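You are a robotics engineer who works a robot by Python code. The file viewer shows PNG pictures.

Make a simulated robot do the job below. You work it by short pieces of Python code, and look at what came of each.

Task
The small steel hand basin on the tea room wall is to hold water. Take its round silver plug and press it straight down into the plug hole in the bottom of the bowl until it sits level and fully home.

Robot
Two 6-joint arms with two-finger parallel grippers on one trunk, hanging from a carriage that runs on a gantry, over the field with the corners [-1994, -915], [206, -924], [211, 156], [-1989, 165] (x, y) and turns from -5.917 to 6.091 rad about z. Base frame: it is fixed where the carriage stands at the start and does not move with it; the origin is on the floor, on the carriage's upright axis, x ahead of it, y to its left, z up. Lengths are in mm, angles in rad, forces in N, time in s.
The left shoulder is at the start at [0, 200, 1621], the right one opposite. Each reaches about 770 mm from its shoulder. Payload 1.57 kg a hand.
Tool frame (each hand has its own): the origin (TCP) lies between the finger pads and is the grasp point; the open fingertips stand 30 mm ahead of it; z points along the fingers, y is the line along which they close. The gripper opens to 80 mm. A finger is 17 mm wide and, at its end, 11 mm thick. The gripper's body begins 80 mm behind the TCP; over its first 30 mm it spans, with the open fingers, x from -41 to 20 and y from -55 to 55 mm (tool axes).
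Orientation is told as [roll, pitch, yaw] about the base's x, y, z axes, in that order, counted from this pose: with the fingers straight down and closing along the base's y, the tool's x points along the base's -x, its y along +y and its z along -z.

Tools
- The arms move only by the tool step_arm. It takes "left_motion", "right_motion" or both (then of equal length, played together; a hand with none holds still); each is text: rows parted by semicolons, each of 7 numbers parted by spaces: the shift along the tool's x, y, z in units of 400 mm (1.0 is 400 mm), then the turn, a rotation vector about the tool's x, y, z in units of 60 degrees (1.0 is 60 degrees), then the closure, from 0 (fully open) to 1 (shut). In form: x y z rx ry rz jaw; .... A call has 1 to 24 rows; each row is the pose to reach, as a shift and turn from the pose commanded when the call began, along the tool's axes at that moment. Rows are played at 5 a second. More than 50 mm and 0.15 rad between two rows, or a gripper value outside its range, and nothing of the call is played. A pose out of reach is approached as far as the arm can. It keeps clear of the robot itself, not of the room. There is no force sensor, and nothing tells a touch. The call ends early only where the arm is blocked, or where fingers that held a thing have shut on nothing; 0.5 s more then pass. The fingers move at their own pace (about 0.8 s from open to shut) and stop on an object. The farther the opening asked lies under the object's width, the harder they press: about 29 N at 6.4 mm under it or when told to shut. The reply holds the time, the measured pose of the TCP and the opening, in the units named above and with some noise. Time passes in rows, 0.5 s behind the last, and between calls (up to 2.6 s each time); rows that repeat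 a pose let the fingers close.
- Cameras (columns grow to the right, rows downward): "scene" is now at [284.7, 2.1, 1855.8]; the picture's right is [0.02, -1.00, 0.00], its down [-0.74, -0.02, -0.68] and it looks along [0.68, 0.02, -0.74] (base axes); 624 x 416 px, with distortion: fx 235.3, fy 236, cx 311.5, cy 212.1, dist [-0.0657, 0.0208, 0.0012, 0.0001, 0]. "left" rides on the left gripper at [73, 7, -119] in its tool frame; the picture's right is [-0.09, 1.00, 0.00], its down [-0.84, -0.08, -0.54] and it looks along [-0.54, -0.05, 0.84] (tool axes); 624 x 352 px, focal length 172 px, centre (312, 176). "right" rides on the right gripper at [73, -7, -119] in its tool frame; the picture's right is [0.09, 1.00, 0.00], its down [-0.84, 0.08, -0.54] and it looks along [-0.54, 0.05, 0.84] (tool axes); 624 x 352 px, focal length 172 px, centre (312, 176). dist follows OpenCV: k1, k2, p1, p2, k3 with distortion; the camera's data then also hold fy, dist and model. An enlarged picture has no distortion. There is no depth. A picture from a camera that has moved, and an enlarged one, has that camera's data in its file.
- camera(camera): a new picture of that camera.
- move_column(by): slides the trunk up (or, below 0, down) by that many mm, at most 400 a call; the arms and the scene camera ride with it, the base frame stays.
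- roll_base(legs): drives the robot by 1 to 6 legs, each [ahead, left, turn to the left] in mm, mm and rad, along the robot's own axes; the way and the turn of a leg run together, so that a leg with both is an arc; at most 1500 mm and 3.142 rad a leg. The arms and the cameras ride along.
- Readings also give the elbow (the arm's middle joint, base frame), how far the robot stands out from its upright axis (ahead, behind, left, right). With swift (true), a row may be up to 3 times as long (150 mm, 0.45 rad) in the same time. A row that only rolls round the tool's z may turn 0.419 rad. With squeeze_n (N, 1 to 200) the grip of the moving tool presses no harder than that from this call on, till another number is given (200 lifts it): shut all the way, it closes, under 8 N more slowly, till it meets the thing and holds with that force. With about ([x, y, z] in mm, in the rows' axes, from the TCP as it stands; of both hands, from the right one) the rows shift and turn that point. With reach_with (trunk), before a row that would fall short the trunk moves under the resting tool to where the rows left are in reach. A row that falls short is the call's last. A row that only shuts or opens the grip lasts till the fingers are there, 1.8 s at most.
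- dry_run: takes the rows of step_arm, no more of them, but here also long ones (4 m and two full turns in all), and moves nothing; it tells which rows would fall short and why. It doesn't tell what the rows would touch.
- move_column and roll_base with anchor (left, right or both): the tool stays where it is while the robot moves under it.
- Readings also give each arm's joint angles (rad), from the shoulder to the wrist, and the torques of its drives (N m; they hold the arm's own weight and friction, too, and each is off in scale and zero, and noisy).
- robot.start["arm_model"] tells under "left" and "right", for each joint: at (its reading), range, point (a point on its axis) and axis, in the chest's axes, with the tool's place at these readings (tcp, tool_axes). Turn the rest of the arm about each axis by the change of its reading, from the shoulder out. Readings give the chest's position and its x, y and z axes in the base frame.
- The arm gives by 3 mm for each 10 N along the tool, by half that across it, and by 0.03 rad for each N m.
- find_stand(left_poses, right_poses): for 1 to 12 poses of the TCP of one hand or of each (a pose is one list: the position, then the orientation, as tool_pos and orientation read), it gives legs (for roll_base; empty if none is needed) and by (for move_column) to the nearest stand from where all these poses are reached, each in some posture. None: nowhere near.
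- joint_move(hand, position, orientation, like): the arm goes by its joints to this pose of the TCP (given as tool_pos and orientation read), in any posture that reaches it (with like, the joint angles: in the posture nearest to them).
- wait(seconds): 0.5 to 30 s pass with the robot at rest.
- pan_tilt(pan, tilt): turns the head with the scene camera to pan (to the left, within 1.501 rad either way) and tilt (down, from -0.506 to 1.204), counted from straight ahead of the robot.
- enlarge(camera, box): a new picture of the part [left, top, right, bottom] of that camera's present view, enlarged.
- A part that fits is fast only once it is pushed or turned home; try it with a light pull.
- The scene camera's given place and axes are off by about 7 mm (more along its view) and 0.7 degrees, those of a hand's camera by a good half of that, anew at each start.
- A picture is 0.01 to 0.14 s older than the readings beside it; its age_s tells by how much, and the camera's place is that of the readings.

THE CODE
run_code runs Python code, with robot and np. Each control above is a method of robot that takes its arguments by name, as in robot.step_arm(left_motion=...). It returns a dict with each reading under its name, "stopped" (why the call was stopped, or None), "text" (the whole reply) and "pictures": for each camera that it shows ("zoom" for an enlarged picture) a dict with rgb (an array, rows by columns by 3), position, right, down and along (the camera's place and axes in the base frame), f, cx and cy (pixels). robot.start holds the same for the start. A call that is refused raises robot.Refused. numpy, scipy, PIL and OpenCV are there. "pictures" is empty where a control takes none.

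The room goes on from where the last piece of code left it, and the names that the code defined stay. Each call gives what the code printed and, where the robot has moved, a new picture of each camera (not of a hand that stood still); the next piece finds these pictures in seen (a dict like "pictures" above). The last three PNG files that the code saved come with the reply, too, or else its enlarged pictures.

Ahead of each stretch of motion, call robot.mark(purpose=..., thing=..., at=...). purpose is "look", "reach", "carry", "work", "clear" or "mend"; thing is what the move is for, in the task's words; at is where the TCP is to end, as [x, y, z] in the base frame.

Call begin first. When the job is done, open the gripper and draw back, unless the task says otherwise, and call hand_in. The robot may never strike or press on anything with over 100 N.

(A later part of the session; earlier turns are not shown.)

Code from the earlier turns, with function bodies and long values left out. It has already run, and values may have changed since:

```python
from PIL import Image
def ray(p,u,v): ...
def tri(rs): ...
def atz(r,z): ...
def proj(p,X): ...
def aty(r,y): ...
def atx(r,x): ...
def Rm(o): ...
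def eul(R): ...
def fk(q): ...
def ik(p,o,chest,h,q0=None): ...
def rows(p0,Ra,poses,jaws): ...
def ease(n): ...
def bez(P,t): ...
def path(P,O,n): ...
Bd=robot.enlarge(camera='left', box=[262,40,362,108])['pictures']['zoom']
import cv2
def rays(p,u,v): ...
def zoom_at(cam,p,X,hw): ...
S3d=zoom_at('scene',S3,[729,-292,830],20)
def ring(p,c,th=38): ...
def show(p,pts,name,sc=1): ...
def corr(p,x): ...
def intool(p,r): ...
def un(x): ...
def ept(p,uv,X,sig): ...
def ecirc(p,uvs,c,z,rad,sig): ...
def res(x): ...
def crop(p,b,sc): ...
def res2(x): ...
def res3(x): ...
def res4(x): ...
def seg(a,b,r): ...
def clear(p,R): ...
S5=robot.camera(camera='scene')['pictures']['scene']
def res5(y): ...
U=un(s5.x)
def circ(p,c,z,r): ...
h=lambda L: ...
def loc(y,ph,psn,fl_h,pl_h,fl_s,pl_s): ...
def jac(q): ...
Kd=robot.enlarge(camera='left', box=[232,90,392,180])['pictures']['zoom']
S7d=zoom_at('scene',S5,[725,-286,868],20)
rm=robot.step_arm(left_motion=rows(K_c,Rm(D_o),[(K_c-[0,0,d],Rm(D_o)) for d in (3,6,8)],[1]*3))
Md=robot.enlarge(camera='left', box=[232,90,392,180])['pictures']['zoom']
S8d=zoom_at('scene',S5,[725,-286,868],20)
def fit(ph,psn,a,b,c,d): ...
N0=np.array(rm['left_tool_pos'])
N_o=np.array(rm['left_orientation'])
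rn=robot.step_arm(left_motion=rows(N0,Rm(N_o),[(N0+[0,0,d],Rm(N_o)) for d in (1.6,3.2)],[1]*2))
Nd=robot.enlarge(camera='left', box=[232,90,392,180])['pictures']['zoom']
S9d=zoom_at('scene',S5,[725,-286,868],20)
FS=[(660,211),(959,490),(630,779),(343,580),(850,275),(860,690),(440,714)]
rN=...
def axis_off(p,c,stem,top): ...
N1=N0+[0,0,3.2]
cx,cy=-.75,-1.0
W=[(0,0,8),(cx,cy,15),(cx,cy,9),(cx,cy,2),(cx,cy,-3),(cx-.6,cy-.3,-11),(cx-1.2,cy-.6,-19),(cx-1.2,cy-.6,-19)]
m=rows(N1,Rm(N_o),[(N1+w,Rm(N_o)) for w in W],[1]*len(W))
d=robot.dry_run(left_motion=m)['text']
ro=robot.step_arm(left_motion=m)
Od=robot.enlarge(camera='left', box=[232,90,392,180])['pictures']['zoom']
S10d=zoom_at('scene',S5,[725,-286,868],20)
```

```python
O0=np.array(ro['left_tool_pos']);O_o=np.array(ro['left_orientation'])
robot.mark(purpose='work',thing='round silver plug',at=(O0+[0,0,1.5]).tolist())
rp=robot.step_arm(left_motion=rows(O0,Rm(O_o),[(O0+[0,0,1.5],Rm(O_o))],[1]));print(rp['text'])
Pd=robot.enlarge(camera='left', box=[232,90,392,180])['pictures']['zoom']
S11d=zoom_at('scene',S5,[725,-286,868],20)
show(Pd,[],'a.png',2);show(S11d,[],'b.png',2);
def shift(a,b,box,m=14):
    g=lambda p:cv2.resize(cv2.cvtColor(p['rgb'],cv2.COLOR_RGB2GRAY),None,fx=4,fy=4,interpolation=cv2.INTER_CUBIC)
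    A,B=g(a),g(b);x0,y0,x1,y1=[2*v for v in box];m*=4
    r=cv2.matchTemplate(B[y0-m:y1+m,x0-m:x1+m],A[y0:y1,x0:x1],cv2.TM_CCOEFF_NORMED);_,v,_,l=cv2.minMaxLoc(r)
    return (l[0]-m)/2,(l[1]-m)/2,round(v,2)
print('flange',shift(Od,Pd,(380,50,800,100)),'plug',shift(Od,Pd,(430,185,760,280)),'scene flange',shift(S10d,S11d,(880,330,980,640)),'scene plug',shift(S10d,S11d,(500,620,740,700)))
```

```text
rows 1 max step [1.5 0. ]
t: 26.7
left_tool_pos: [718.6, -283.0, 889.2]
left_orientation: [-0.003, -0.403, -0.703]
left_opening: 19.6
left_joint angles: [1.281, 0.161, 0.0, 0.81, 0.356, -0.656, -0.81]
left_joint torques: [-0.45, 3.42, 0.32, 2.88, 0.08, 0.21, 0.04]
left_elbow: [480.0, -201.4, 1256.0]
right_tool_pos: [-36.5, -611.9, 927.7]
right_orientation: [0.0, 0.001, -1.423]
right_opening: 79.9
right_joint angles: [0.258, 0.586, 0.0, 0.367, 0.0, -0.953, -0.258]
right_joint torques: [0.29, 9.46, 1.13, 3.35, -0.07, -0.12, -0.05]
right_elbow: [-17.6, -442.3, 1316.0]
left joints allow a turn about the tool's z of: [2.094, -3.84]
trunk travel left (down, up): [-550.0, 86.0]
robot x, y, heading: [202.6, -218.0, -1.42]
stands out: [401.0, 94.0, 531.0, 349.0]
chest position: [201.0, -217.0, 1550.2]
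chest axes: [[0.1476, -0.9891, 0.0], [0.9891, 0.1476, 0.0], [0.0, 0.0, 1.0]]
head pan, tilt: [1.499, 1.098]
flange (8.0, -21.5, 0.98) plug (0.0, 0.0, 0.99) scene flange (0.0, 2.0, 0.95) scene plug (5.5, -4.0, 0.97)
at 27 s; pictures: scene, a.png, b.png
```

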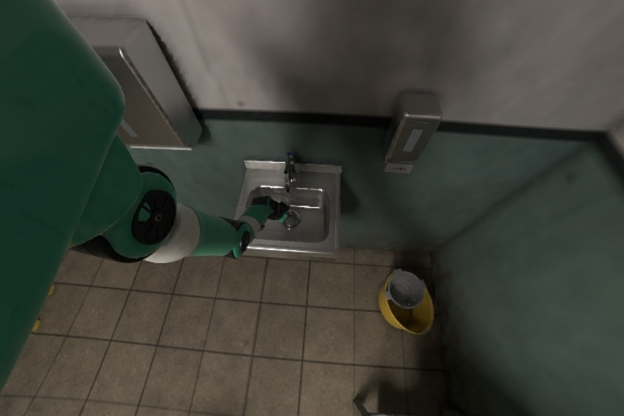

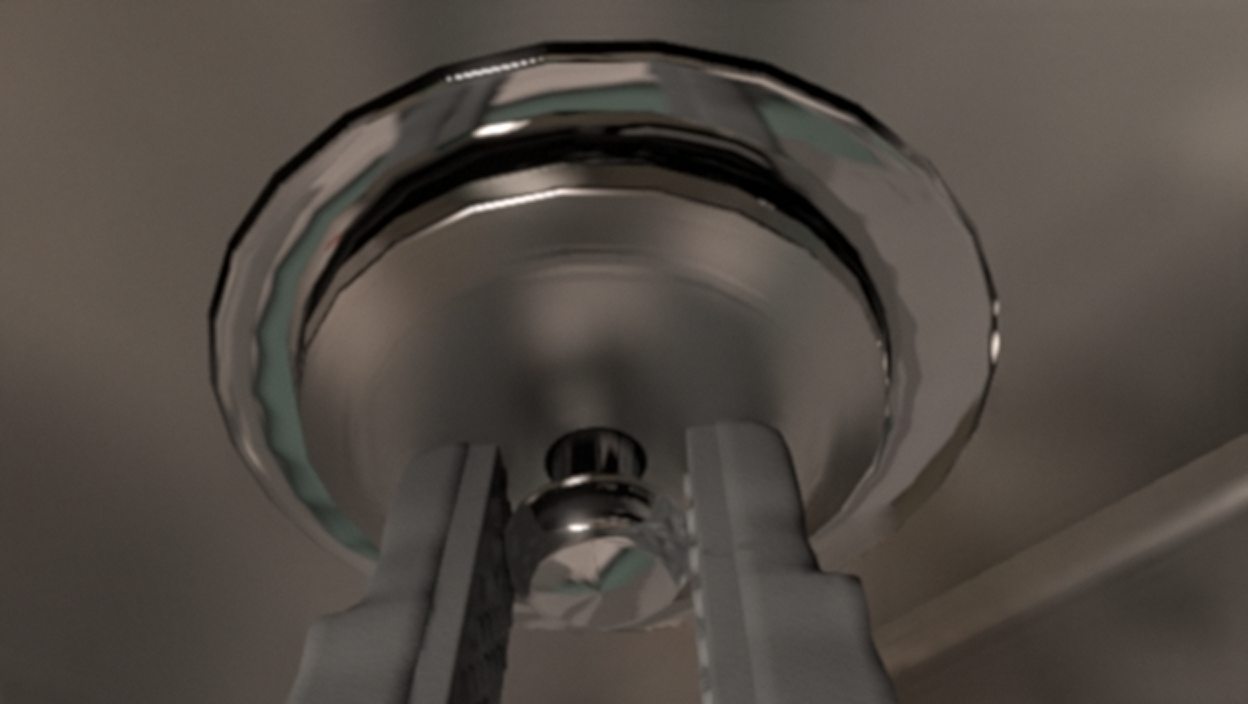

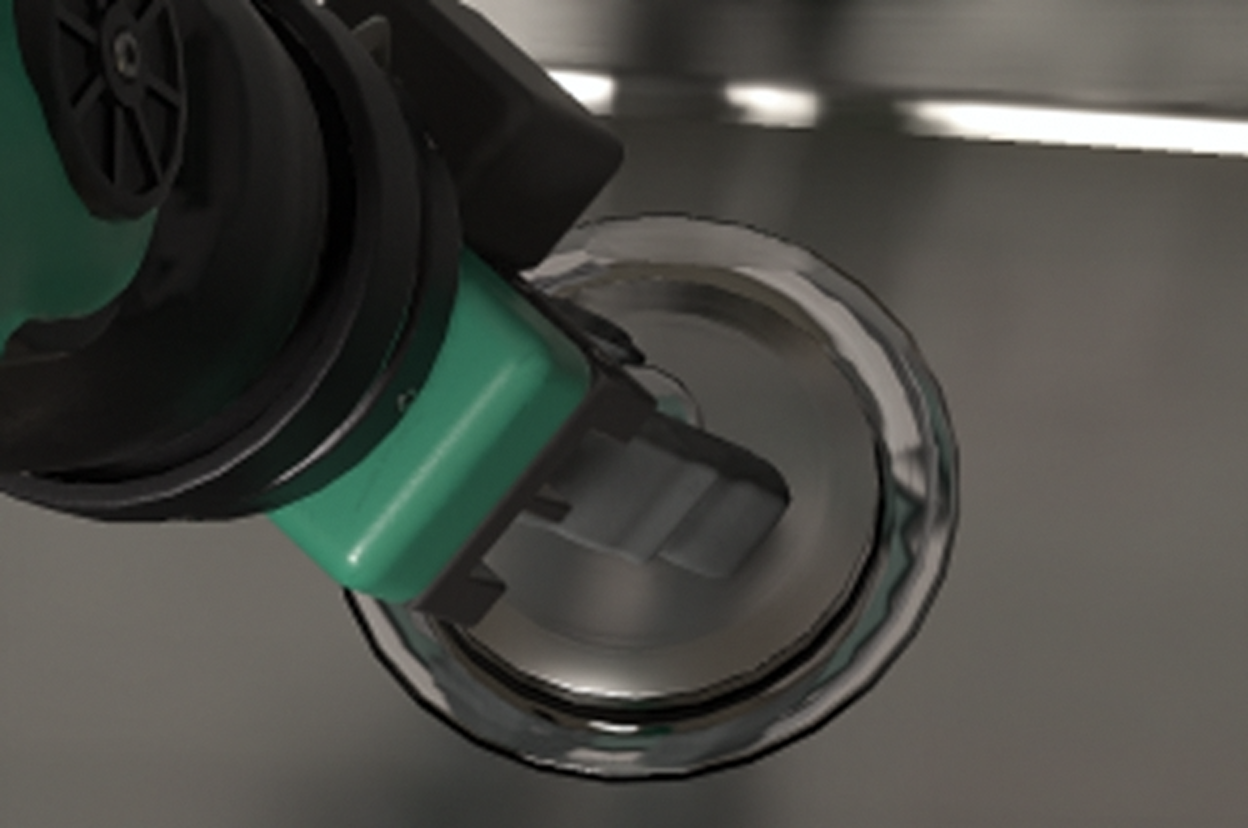

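```python
for n,a,b,c,d in (('K-O',Kd,Od,S7d,S10d),('K-M',Kd,Md,S7d,S8d),('O-P',Od,Pd,S10d,S11d),('M-N',Md,Nd,S8d,S9d)):
    print(n,'hand: flange top',shift(a,b,(300,45,880,130),m=14),'L',shift(a,b,(175,200,270,480)),'R',shift(a,b,(930,200,1000,480)),'plug',shift(a,b,(430,175,760,280)),'stem',shift(a,b,(540,410,655,470)))
    print('    scene: flange R',shift(c,d,(900,330,980,640)),'B',shift(c,d,(480,745,800,790)),'plug',shift(c,d,(500,640,740,705)),'knob',shift(c,d,(655,365,700,405)))
def big(p,b,sc=3): return cv2.resize(np.clip(p['rgb'][b[1]:b[3],b[0]:b[2]]*1.5,0,255).astype('uint8'),None,fx=sc,fy=sc,interpolation=cv2.INTER_CUBIC)
Image.fromarray(np.hstack([big(p,(160,95,490,400),2) for p in (S7d,S8d,S10d)])).save('a.png')
Image.fromarray(np.hstack([big(Bd,(150,20,470,335),3),big(S3d,(140,45,460,360),3)])).save('b.png')
```

```text
K-O hand: flange top (0.5, 8.5, 0.98) L (-4.5, 9.5, 0.99) R (3.0, 6.0, 0.77) plug (-0.5, 9.5, 0.99) stem (0.5, 11.0, 0.93)
    scene: flange R (1.5, -0.5, 0.99) B (2.0, -0.5, 0.98) plug (1.5, -0.5, 0.99) knob (1.0, -0.5, 0.96)
K-M hand: flange top (-15.5, 7.5, 0.94) L (-18.5, 5.5, 0.97) R (-10.0, 8.5, 0.88) plug (-0.5, 9.5, 0.99) stem (0.5, 11.5, 0.93)
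    scene: flange R (-1.5, -0.5, 0.99) B (-2.5, -0.5, 0.95) plug (-7.5, -8.5, 0.98) knob (-7.5, -8.5, 0.98)
O-P hand: flange top (6.5, -21.0, 0.98) L (7.5, -18.5, 0.98) R (6.5, -16.5, 0.97) plug (0.0, 0.0, 0.99) stem (0.5, -0.5, 0.95)
    scene: flange R (-0.5, 2.5, 0.99) B (1.0, 2.0, 0.92) plug (6.5, -3.5, 0.96) knob (6.5, -4.0, 0.97)
M-N hand: flange top (-5.0, -21.5, 0.96) L (0.0, -22.0, 0.98) R (-8.0, -19.5, 0.93) plug (0.0, 0.0, 0.98) stem (0.5, -0.5, 0.94)
    scene: flange R (2.5, -0.5, 0.98) B (3.5, -0.5, 0.97) plug (1.0, -13.0, 0.93) knob (0.5, -14.0, 0.96)
at 27 s; pictures: a.png, b.png
```

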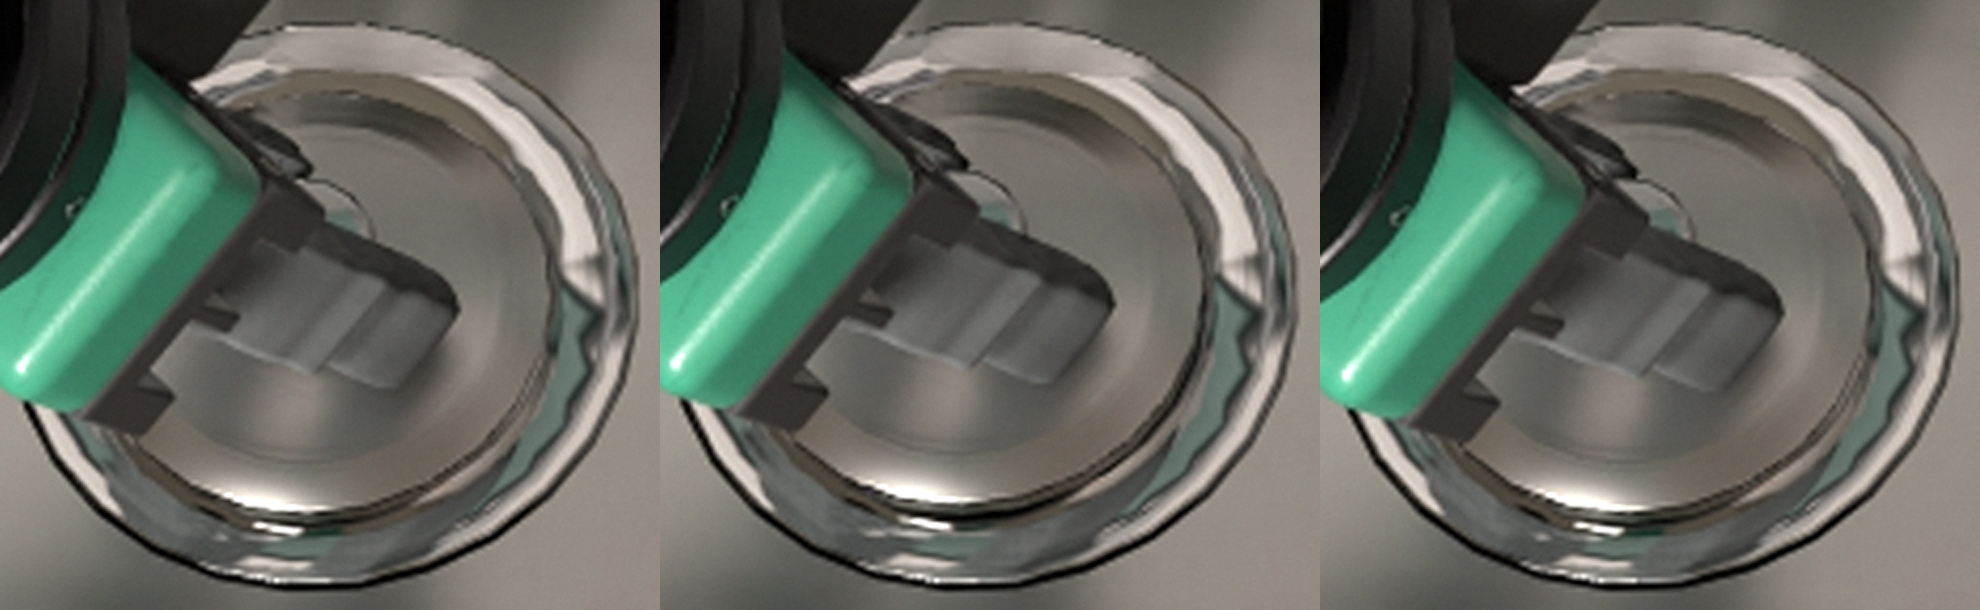

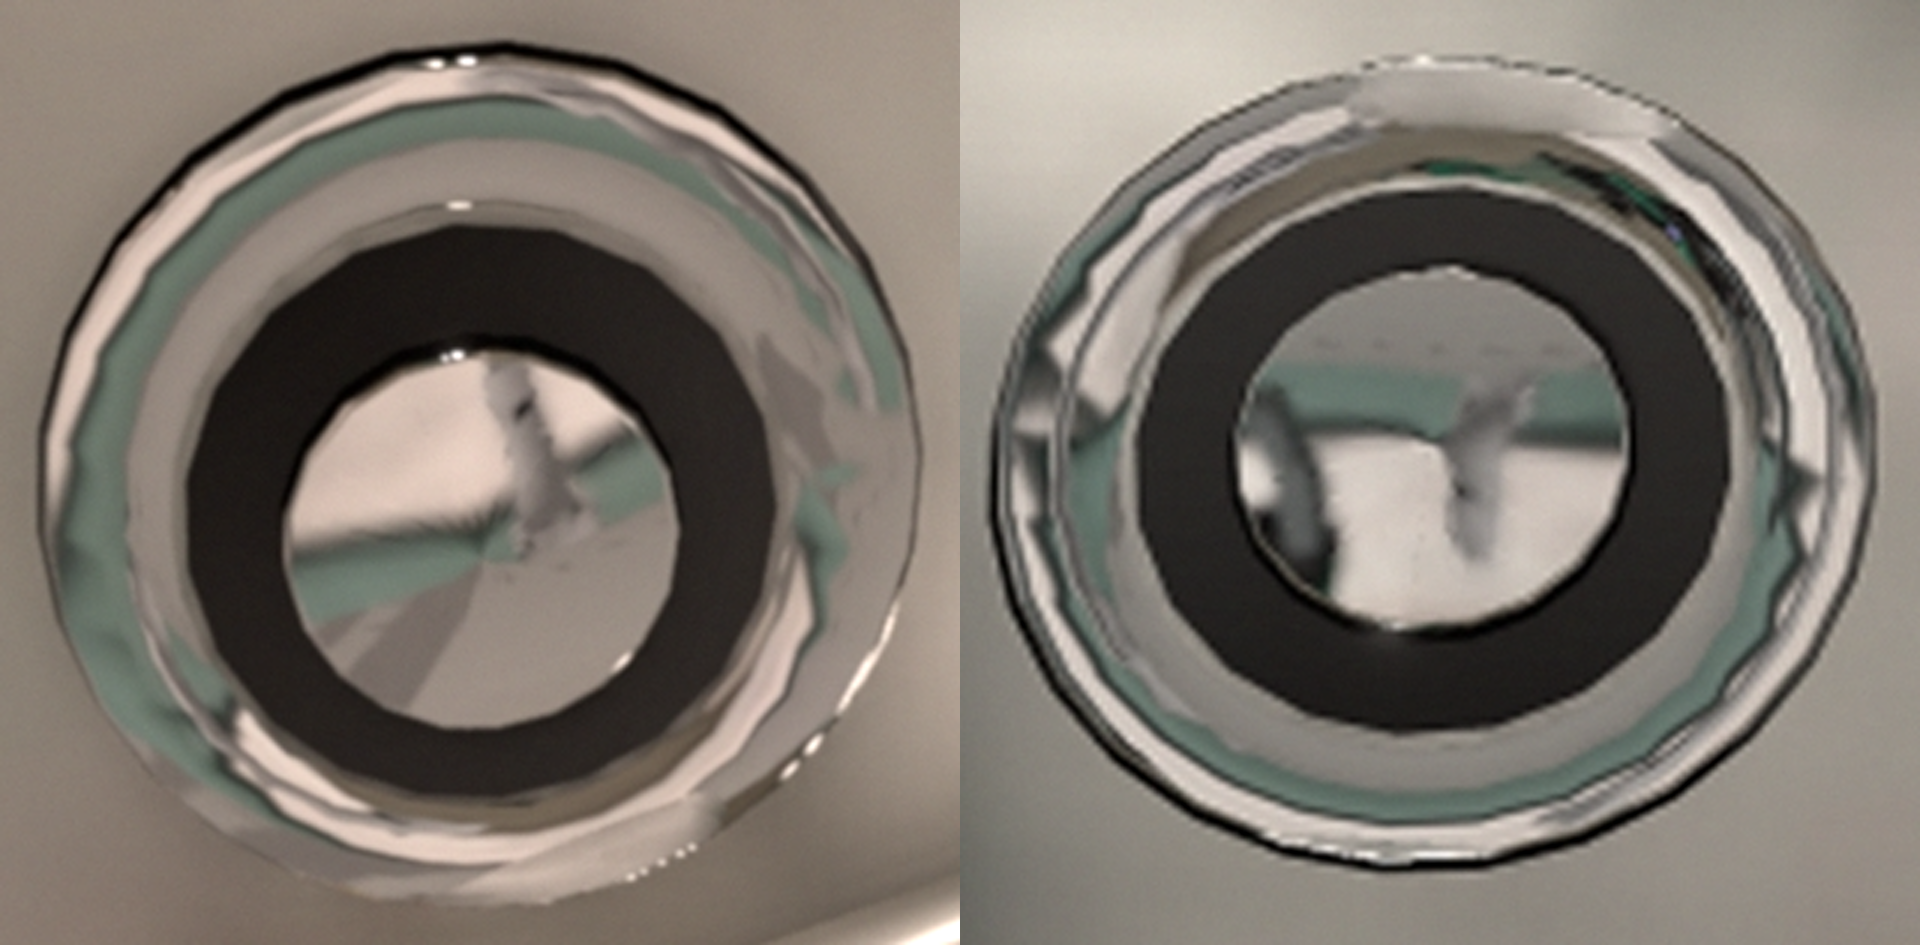

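```python
Xd=np.array([726,-286.5,852.])
def Jp(p): return np.array([(np.array(proj(p,Xd+e))-np.array(proj(p,Xd-e))) for e in np.eye(3)]).T
A=np.vstack([Jp(corr(Pd,U['L'])),Jp(corr(S11d,U['S']))])
dP=np.linalg.lstsq(A,np.array([-7,17.5,6.25,-5.9]),rcond=None)[0];print('plug from home',dP,A@dP)
assert np.linalg.norm(dP)<4
Pc=O0+[0,0,1.5];Hc=Pc-dP
W=[10,18,12,5,1,-2,-4,-5.5]
robot.mark(purpose='work',thing='round silver plug into the plug hole',at=Hc.tolist())
rq=robot.step_arm(left_motion=rows(Pc,Rm(O_o),[(Hc+[0,0,w],Rm(O_o)) for w in W],[1]*len(W)));print(rq['text'])
Qd=robot.enlarge(camera='left', box=[232,90,392,180])['pictures']['zoom']
S12d=zoom_at('scene',S5,[725,-286,868],20)
def cmp(a,b,c,d):
    if a is not None: print('hand: flange top',shift(a,b,(300,45,880,130),m=14),'L',shift(a,b,(175,200,270,480)),'R',shift(a,b,(930,200,1000,480)),'plug',shift(a,b,(430,175,760,280)))
    print('scene: flange R',shift(c,d,(900,330,980,640)),'B',shift(c,d,(480,745,800,790)),'plug',shift(c,d,(500,640,740,705)),'knob',shift(c,d,(655,365,700,405)))
cmp(Od,Qd,S10d,S12d)
show(Qd,[],'a.png',2);show(S12d,[],'b.png',2);
```

```text
plug from home [-0.084 -1.12   2.163] [-6.653 17.749  6.356 -5.382]
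rows 8 max step [8. 0.]
t: 28.6
left_tool_pos: [719.6, -281.0, 887.5]
left_orientation: [-0.005, -0.404, -0.706]
left_opening: 19.6
left_joint angles: [1.29, 0.171, 0.0, 0.777, 0.372, -0.637, -0.836]
left_joint torques: [1.21, 1.61, 0.32, 0.52, -0.57, 0.9, -0.03]
left_elbow: [480.6, -199.3, 1257.4]
right_tool_pos: [-36.5, -611.7, 927.7]
right_orientation: [0.0, 0.001, -1.423]
right_opening: 79.9
right_joint angles: [0.258, 0.586, 0.0, 0.363, 0.0, -0.949, -0.258]
right_joint torques: [0.51, 9.99, 1.29, 3.13, -0.06, -0.11, -0.05]
right_elbow: [-17.6, -442.3, 1316.0]
left joints allow a turn about the tool's z of: [2.094, -3.84]
trunk travel left (down, up): [-550.0, 86.0]
robot x, y, heading: [202.5, -218.0, -1.42]
stands out: [401.0, 94.0, 531.0, 349.0]
chest position: [200.9, -217.1, 1550.6]
chest axes: [[0.1475, -0.9891, 0.0003], [0.9891, 0.1475, 0.0], [-0.0001, 0.0003, 1.0]]
head pan, tilt: [1.499, 1.098]
hand: flange top (0.0, 4.0, 1.0) L (1.0, 2.0, 0.99) R (1.0, 4.0, 0.86) plug (-1.0, 0.5, 0.99)
scene: flange R (-3.0, 4.0, 0.99) B (-3.0, 3.5, 0.97) plug (-5.0, 4.5, 0.98) knob (-5.0, 5.0, 0.96)
at 29 s; pictures: scene, a.png, b.png
```

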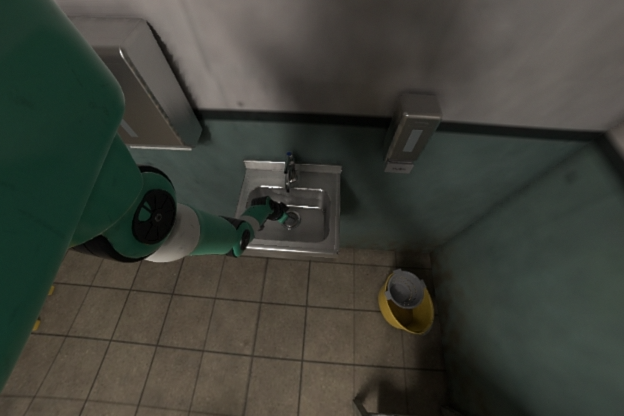

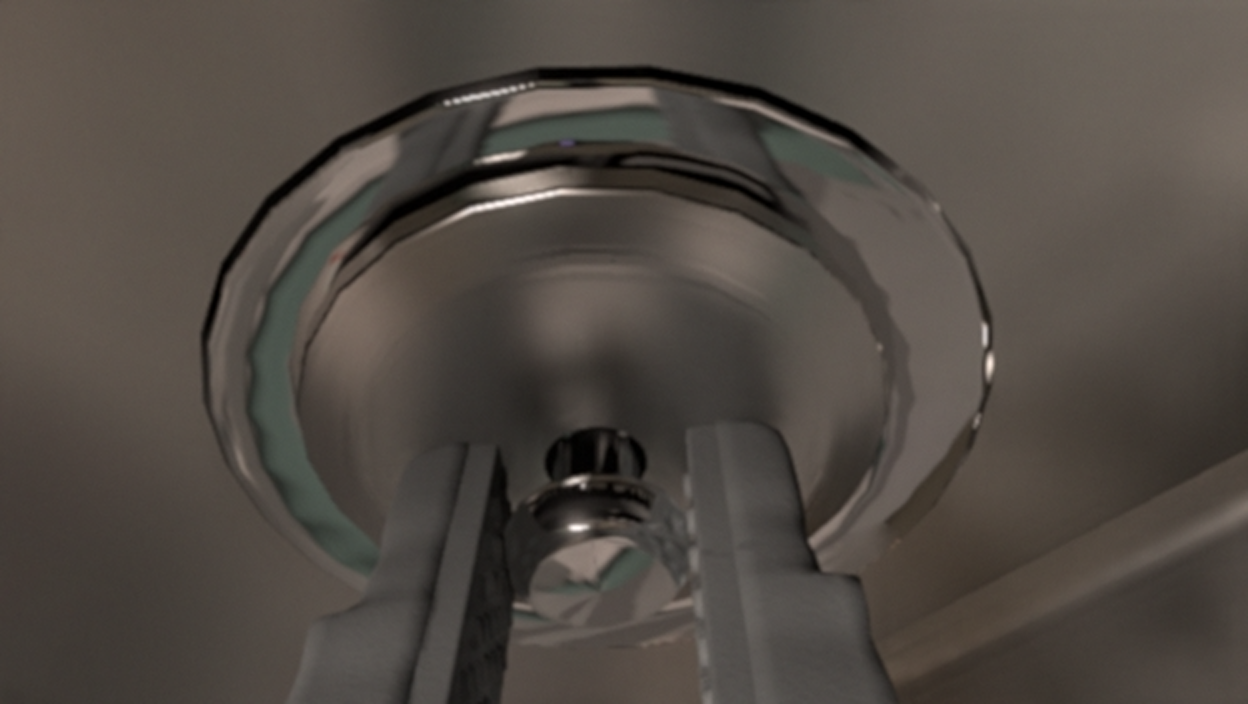

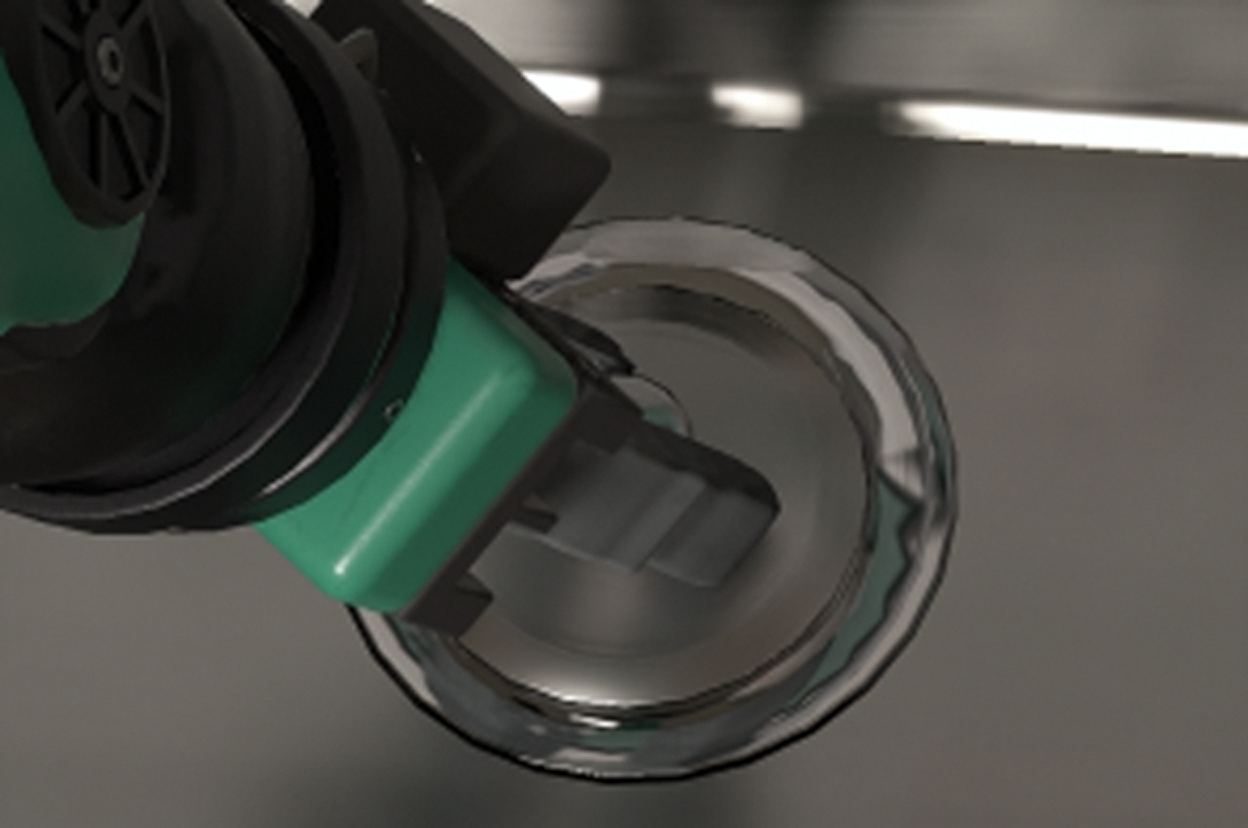

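```python
Qc=Hc+[0,0,-5.5]
robot.mark(purpose='work',thing='round silver plug',at=(Hc+[0,0,2]).tolist())
Rc=Hc+[-.3,0,-1.8]
r=robot.step_arm(left_motion=rows(Qc,Rm(O_o),[(Hc+[-.2,0,-3.5],Rm(O_o)),(Rc,Rm(O_o))],[1]*2),squeeze_n=2.5)
print(r['stopped'],r['left_tool_pos'],r['left_opening'],r['left_joint torques'])
Rd=robot.enlarge(camera='left', box=[232,90,392,180])['pictures']['zoom']
S13d=zoom_at('scene',S5,[725,-286,868],20)
cmp(Od,Rd,S10d,S13d)
Tc=Hc+[-.3,0,2]
rt=robot.step_arm(left_motion=rows(Rc,Rm(O_o),[(Hc+[-.3,0,w],Rm(O_o)) for w in (-.7,.2,1.1,2)],[1]*4))
print(rt['stopped'],rt['left_tool_pos'],rt['left_opening'],rt['left_joint torques'])
Td=robot.enlarge(camera='left', box=[232,90,392,180])['pictures']['zoom']
S14d=zoom_at('scene',S5,[725,-286,868],20)
cmp(Rd,Td,S13d,S14d)
show(Td,[],'a.png',2);show(S14d,[],'b.png',2);
```

```text
rows 2 max step [2.01 0.  ]
None [719.6, -281.0, 887.6] 20.0 [0.85, 2.61, 0.31, 1.05, -0.37, 0.52, -0.04]
hand: flange top (0.0, 2.0, 0.99) L (0.5, 0.5, 0.99) R (1.0, 3.5, 0.79) plug (0.5, 0.0, 1.0)
scene: flange R (-5.0, 4.0, 0.99) B (-5.0, 4.0, 0.98) plug (-6.0, 4.5, 0.99) knob (-6.5, 4.5, 0.97)
rows 4 max step [1.1 0. ]
None [718.1, -280.1, 889.8] 20.6 [-0.26, 3.45, 0.36, 2.73, 0.16, 0.31, -0.03]
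hand: flange top (5.0, 4.0, 0.98) L (8.5, 3.0, 0.99) R (0.0, 0.0, 0.99) plug (0.5, -2.0, 0.99)
scene: flange R (5.0, -1.5, 0.99) B (5.0, -1.5, 0.96) plug (2.0, 4.0, 0.98) knob (1.0, 3.5, 0.97)
at 31 s; pictures: scene, a.png, b.png
```

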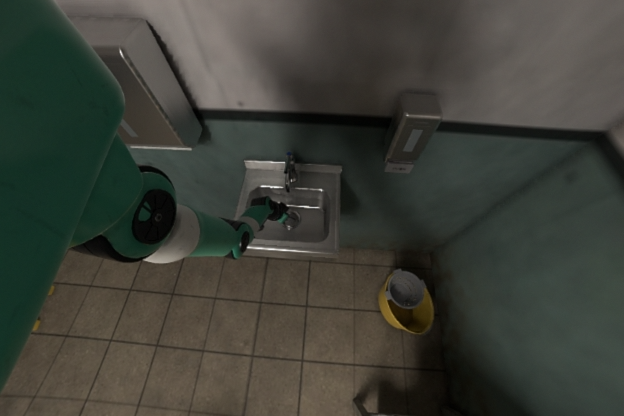

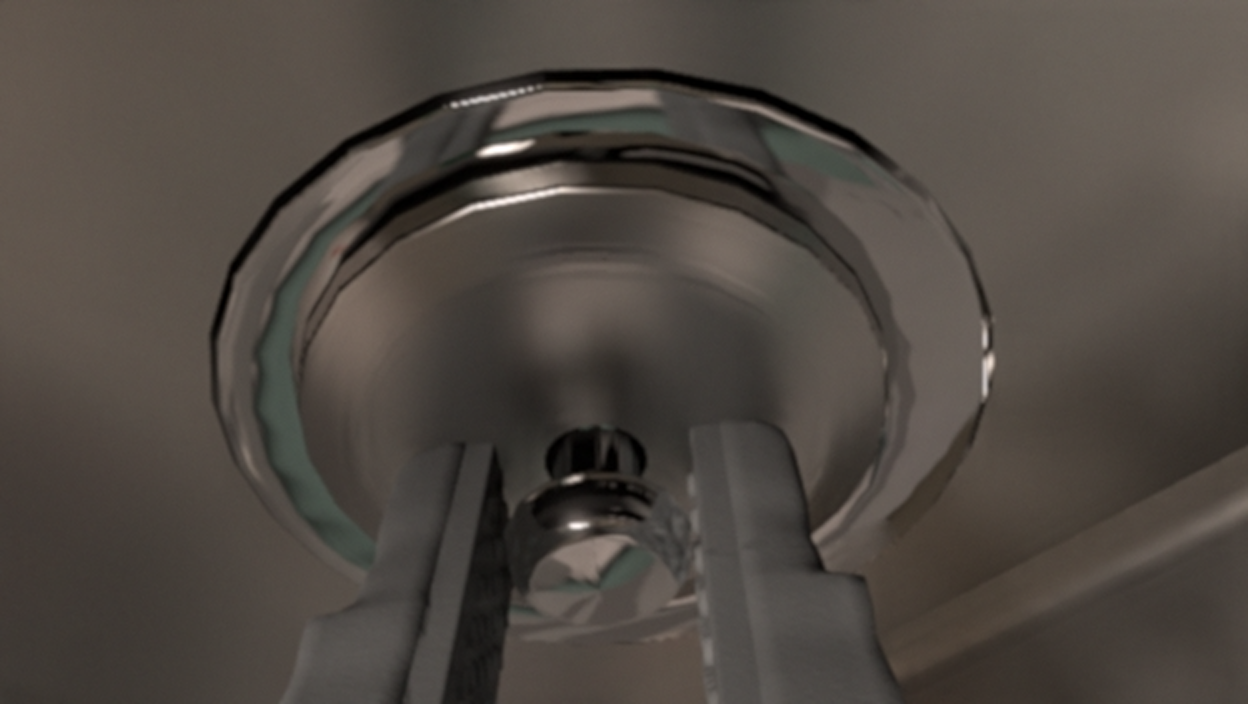

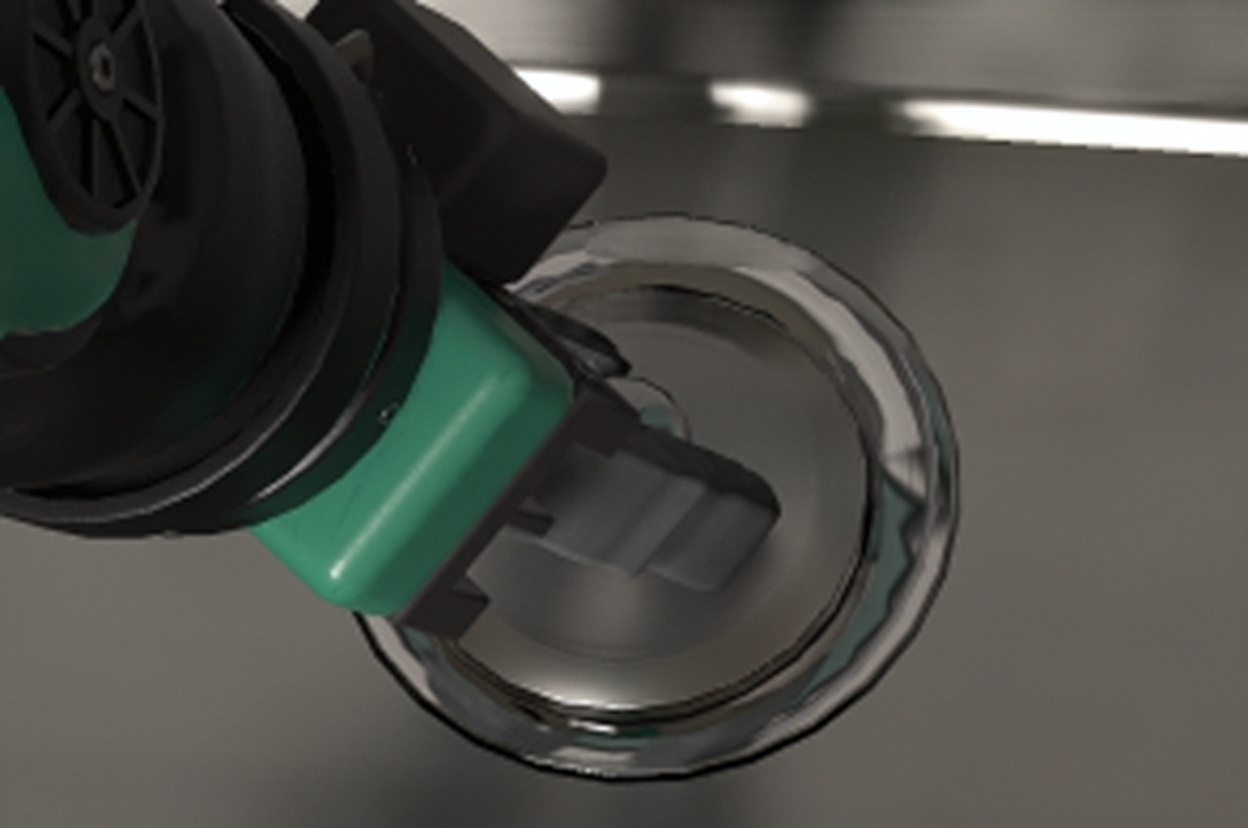

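```python
dT=np.linalg.lstsq(A,np.array([-4.2,-5.5,-4.5,6]),rcond=None)[0];print('T from O',dT,A@dT)
dM=np.linalg.lstsq(A,np.array([13.5,.75,-5.5,-8]),rcond=None)[0];print('M from O',dM,A@dM)
def rect(p,c,z,hw=50,sc=12,yaw=0):
    g=(np.arange(2*hw*sc)+.5)/sc-hw;a,b=np.meshgrid(g,g)
    ex=np.array([np.cos(yaw),np.sin(yaw),0]);ey=np.array([-np.sin(yaw),np.cos(yaw),0])
    X=np.r_[c,z]+b[...,None]*ex+a[...,None]*ey-p['position']
    w=X@p['along'];u=p['cx']+p['f']*(X@p['right'])/w;v=p['cy']+p['f']*(X@p['down'])/w
    im=cv2.remap(p['rgb'],u.astype('f4'),v.astype('f4'),cv2.INTER_CUBIC)
    im=np.clip(im*1.6,0,255).astype('uint8')
    for rr in (30.4,33.85,45.6):
        for t in np.arange(0,360,5)*np.pi/180: cv2.circle(im,(int(round((hw+rr*np.cos(t))*sc-.5)),int(round((hw+rr*np.sin(t))*sc-.5))),1,(255,0,0),-1)
    return im
rO=fit(Od,S10d,[(199,350),(993,340),(640,62),(540,62),(266,194),(923,183),(246,494),(953,478)],[(298,400),(888,395),(600,188),(400,241),(790,240),(345,510),(840,503)],[(u+1.5,v-.5) for u,v in FS],[(u+1.5,v-.5) for u,v in [(660,280),(872,490),(620,706),(815,340),(800,645),(480,655)]])
Image.fromarray(rect(corr(Od,U['L']),rO.x[:2],rO.x[2],yaw=-.75)).save('a.png')
Image.fromarray(rect(corr(S10d,U['S']+np.r_[rO.x[6:8],0,0,0,0]),rO.x[:2],rO.x[2],yaw=.28)).save('b.png')
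```

```text
T from O [-1.174  0.498  0.279] [-4.049 -5.392 -4.454  6.225]
M from O [ 1.286  0.96  -0.069] [13.388  0.67  -5.534 -8.166]
[ 725.88  -286.026  850.356   -1.04    -0.016    2.453   -0.027    0.833
   45.639   33.838] 8.3
at 31 s; pictures: a.png, b.png
```

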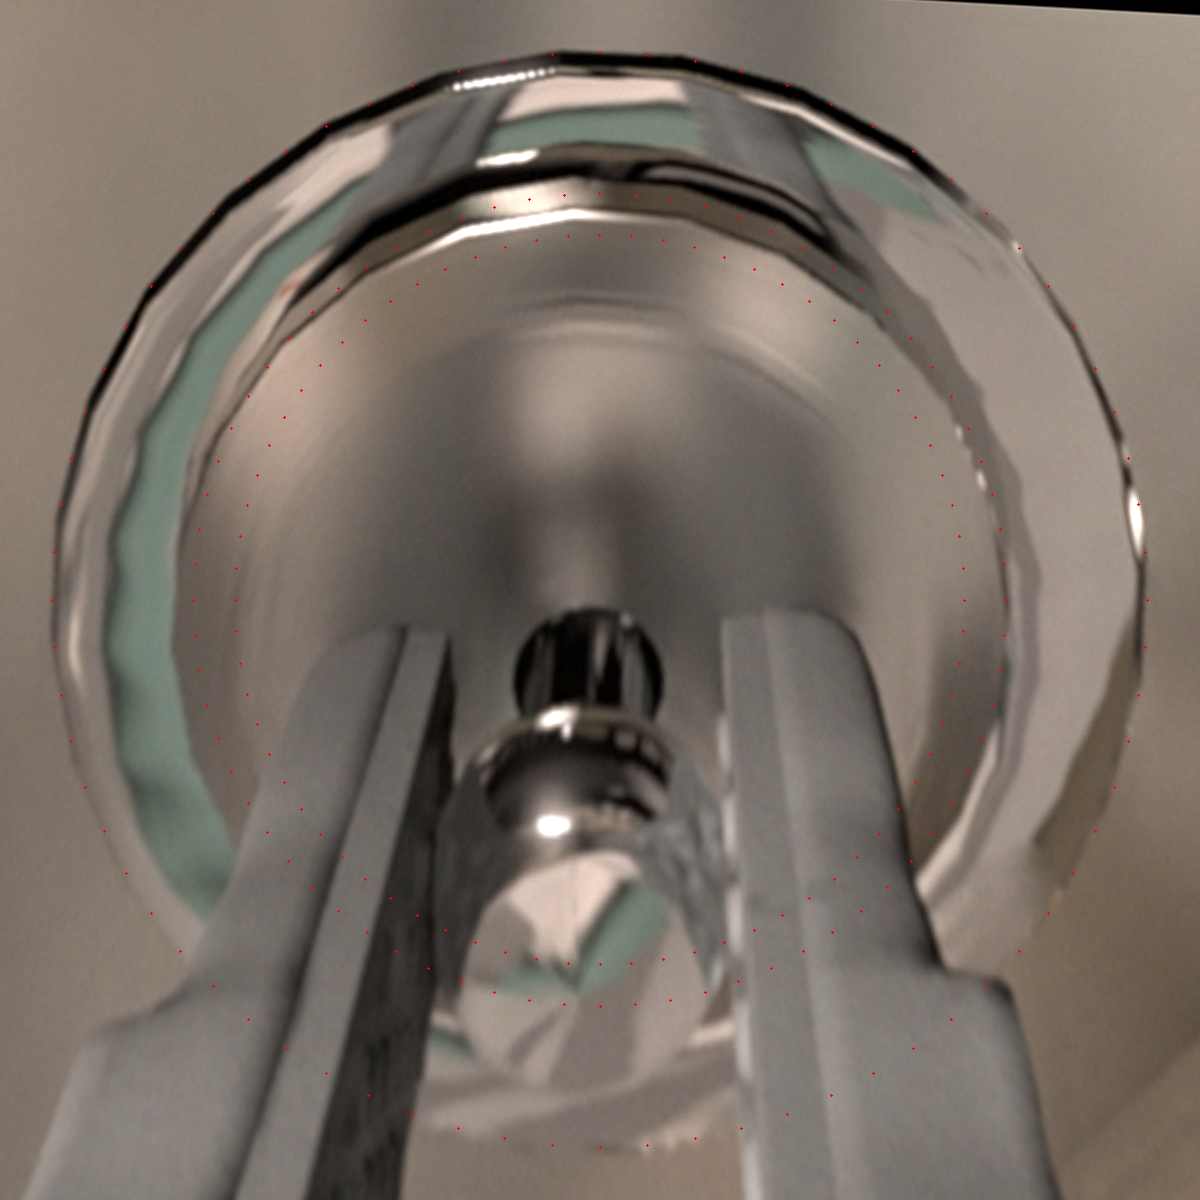

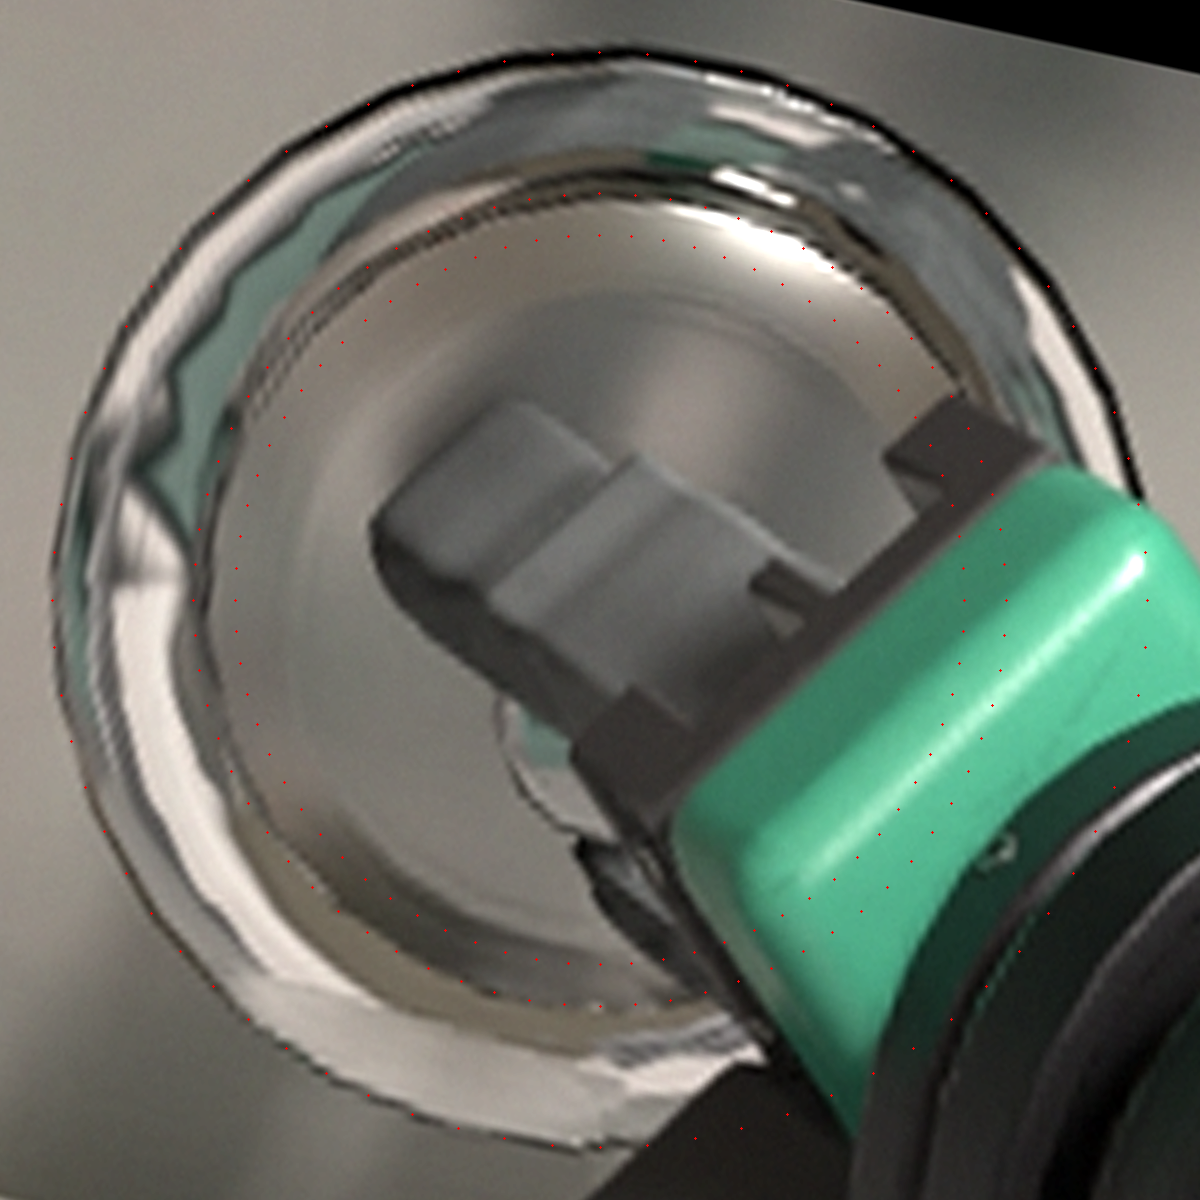

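```python
def avg(cam,box,n=3):
    L=[robot.enlarge(camera=cam,box=box)['pictures']['zoom'] for _ in range(n)]
    p=dict(L[0]);p['rgb']=np.mean([l['rgb'] for l in L],0).round().astype('uint8');return p
HB=[254,95,364,157]
u,v=proj(S5,[725,-286,853]);SBX=[int(u-14),int(v-9),int(u+14),int(v+9)]
Th=avg('left',HB);Th2=avg('left',[254,115,364,177]);Ts=avg('scene',SBX)
print(Th['f'],Ts['f'],S10d['f'])
Image.fromarray(np.clip(Th['rgb']*1.6,0,255).astype('uint8')).resize((1872,1056),Image.BICUBIC).save('a.png')
Image.fromarray(np.clip(Th2['rgb']*1.6,0,255).astype('uint8')).resize((1872,1056),Image.BICUBIC).save('b.png')
Image.fromarray(np.clip(Ts['rgb'][30:390,130:490]*1.6,0,255).astype('uint8')).resize((1440,1440),Image.BICUBIC).save('c.png')
```

```text
974.4 3471.0 3471.0
at 31 s; pictures: a.png, b.png, c.png
```

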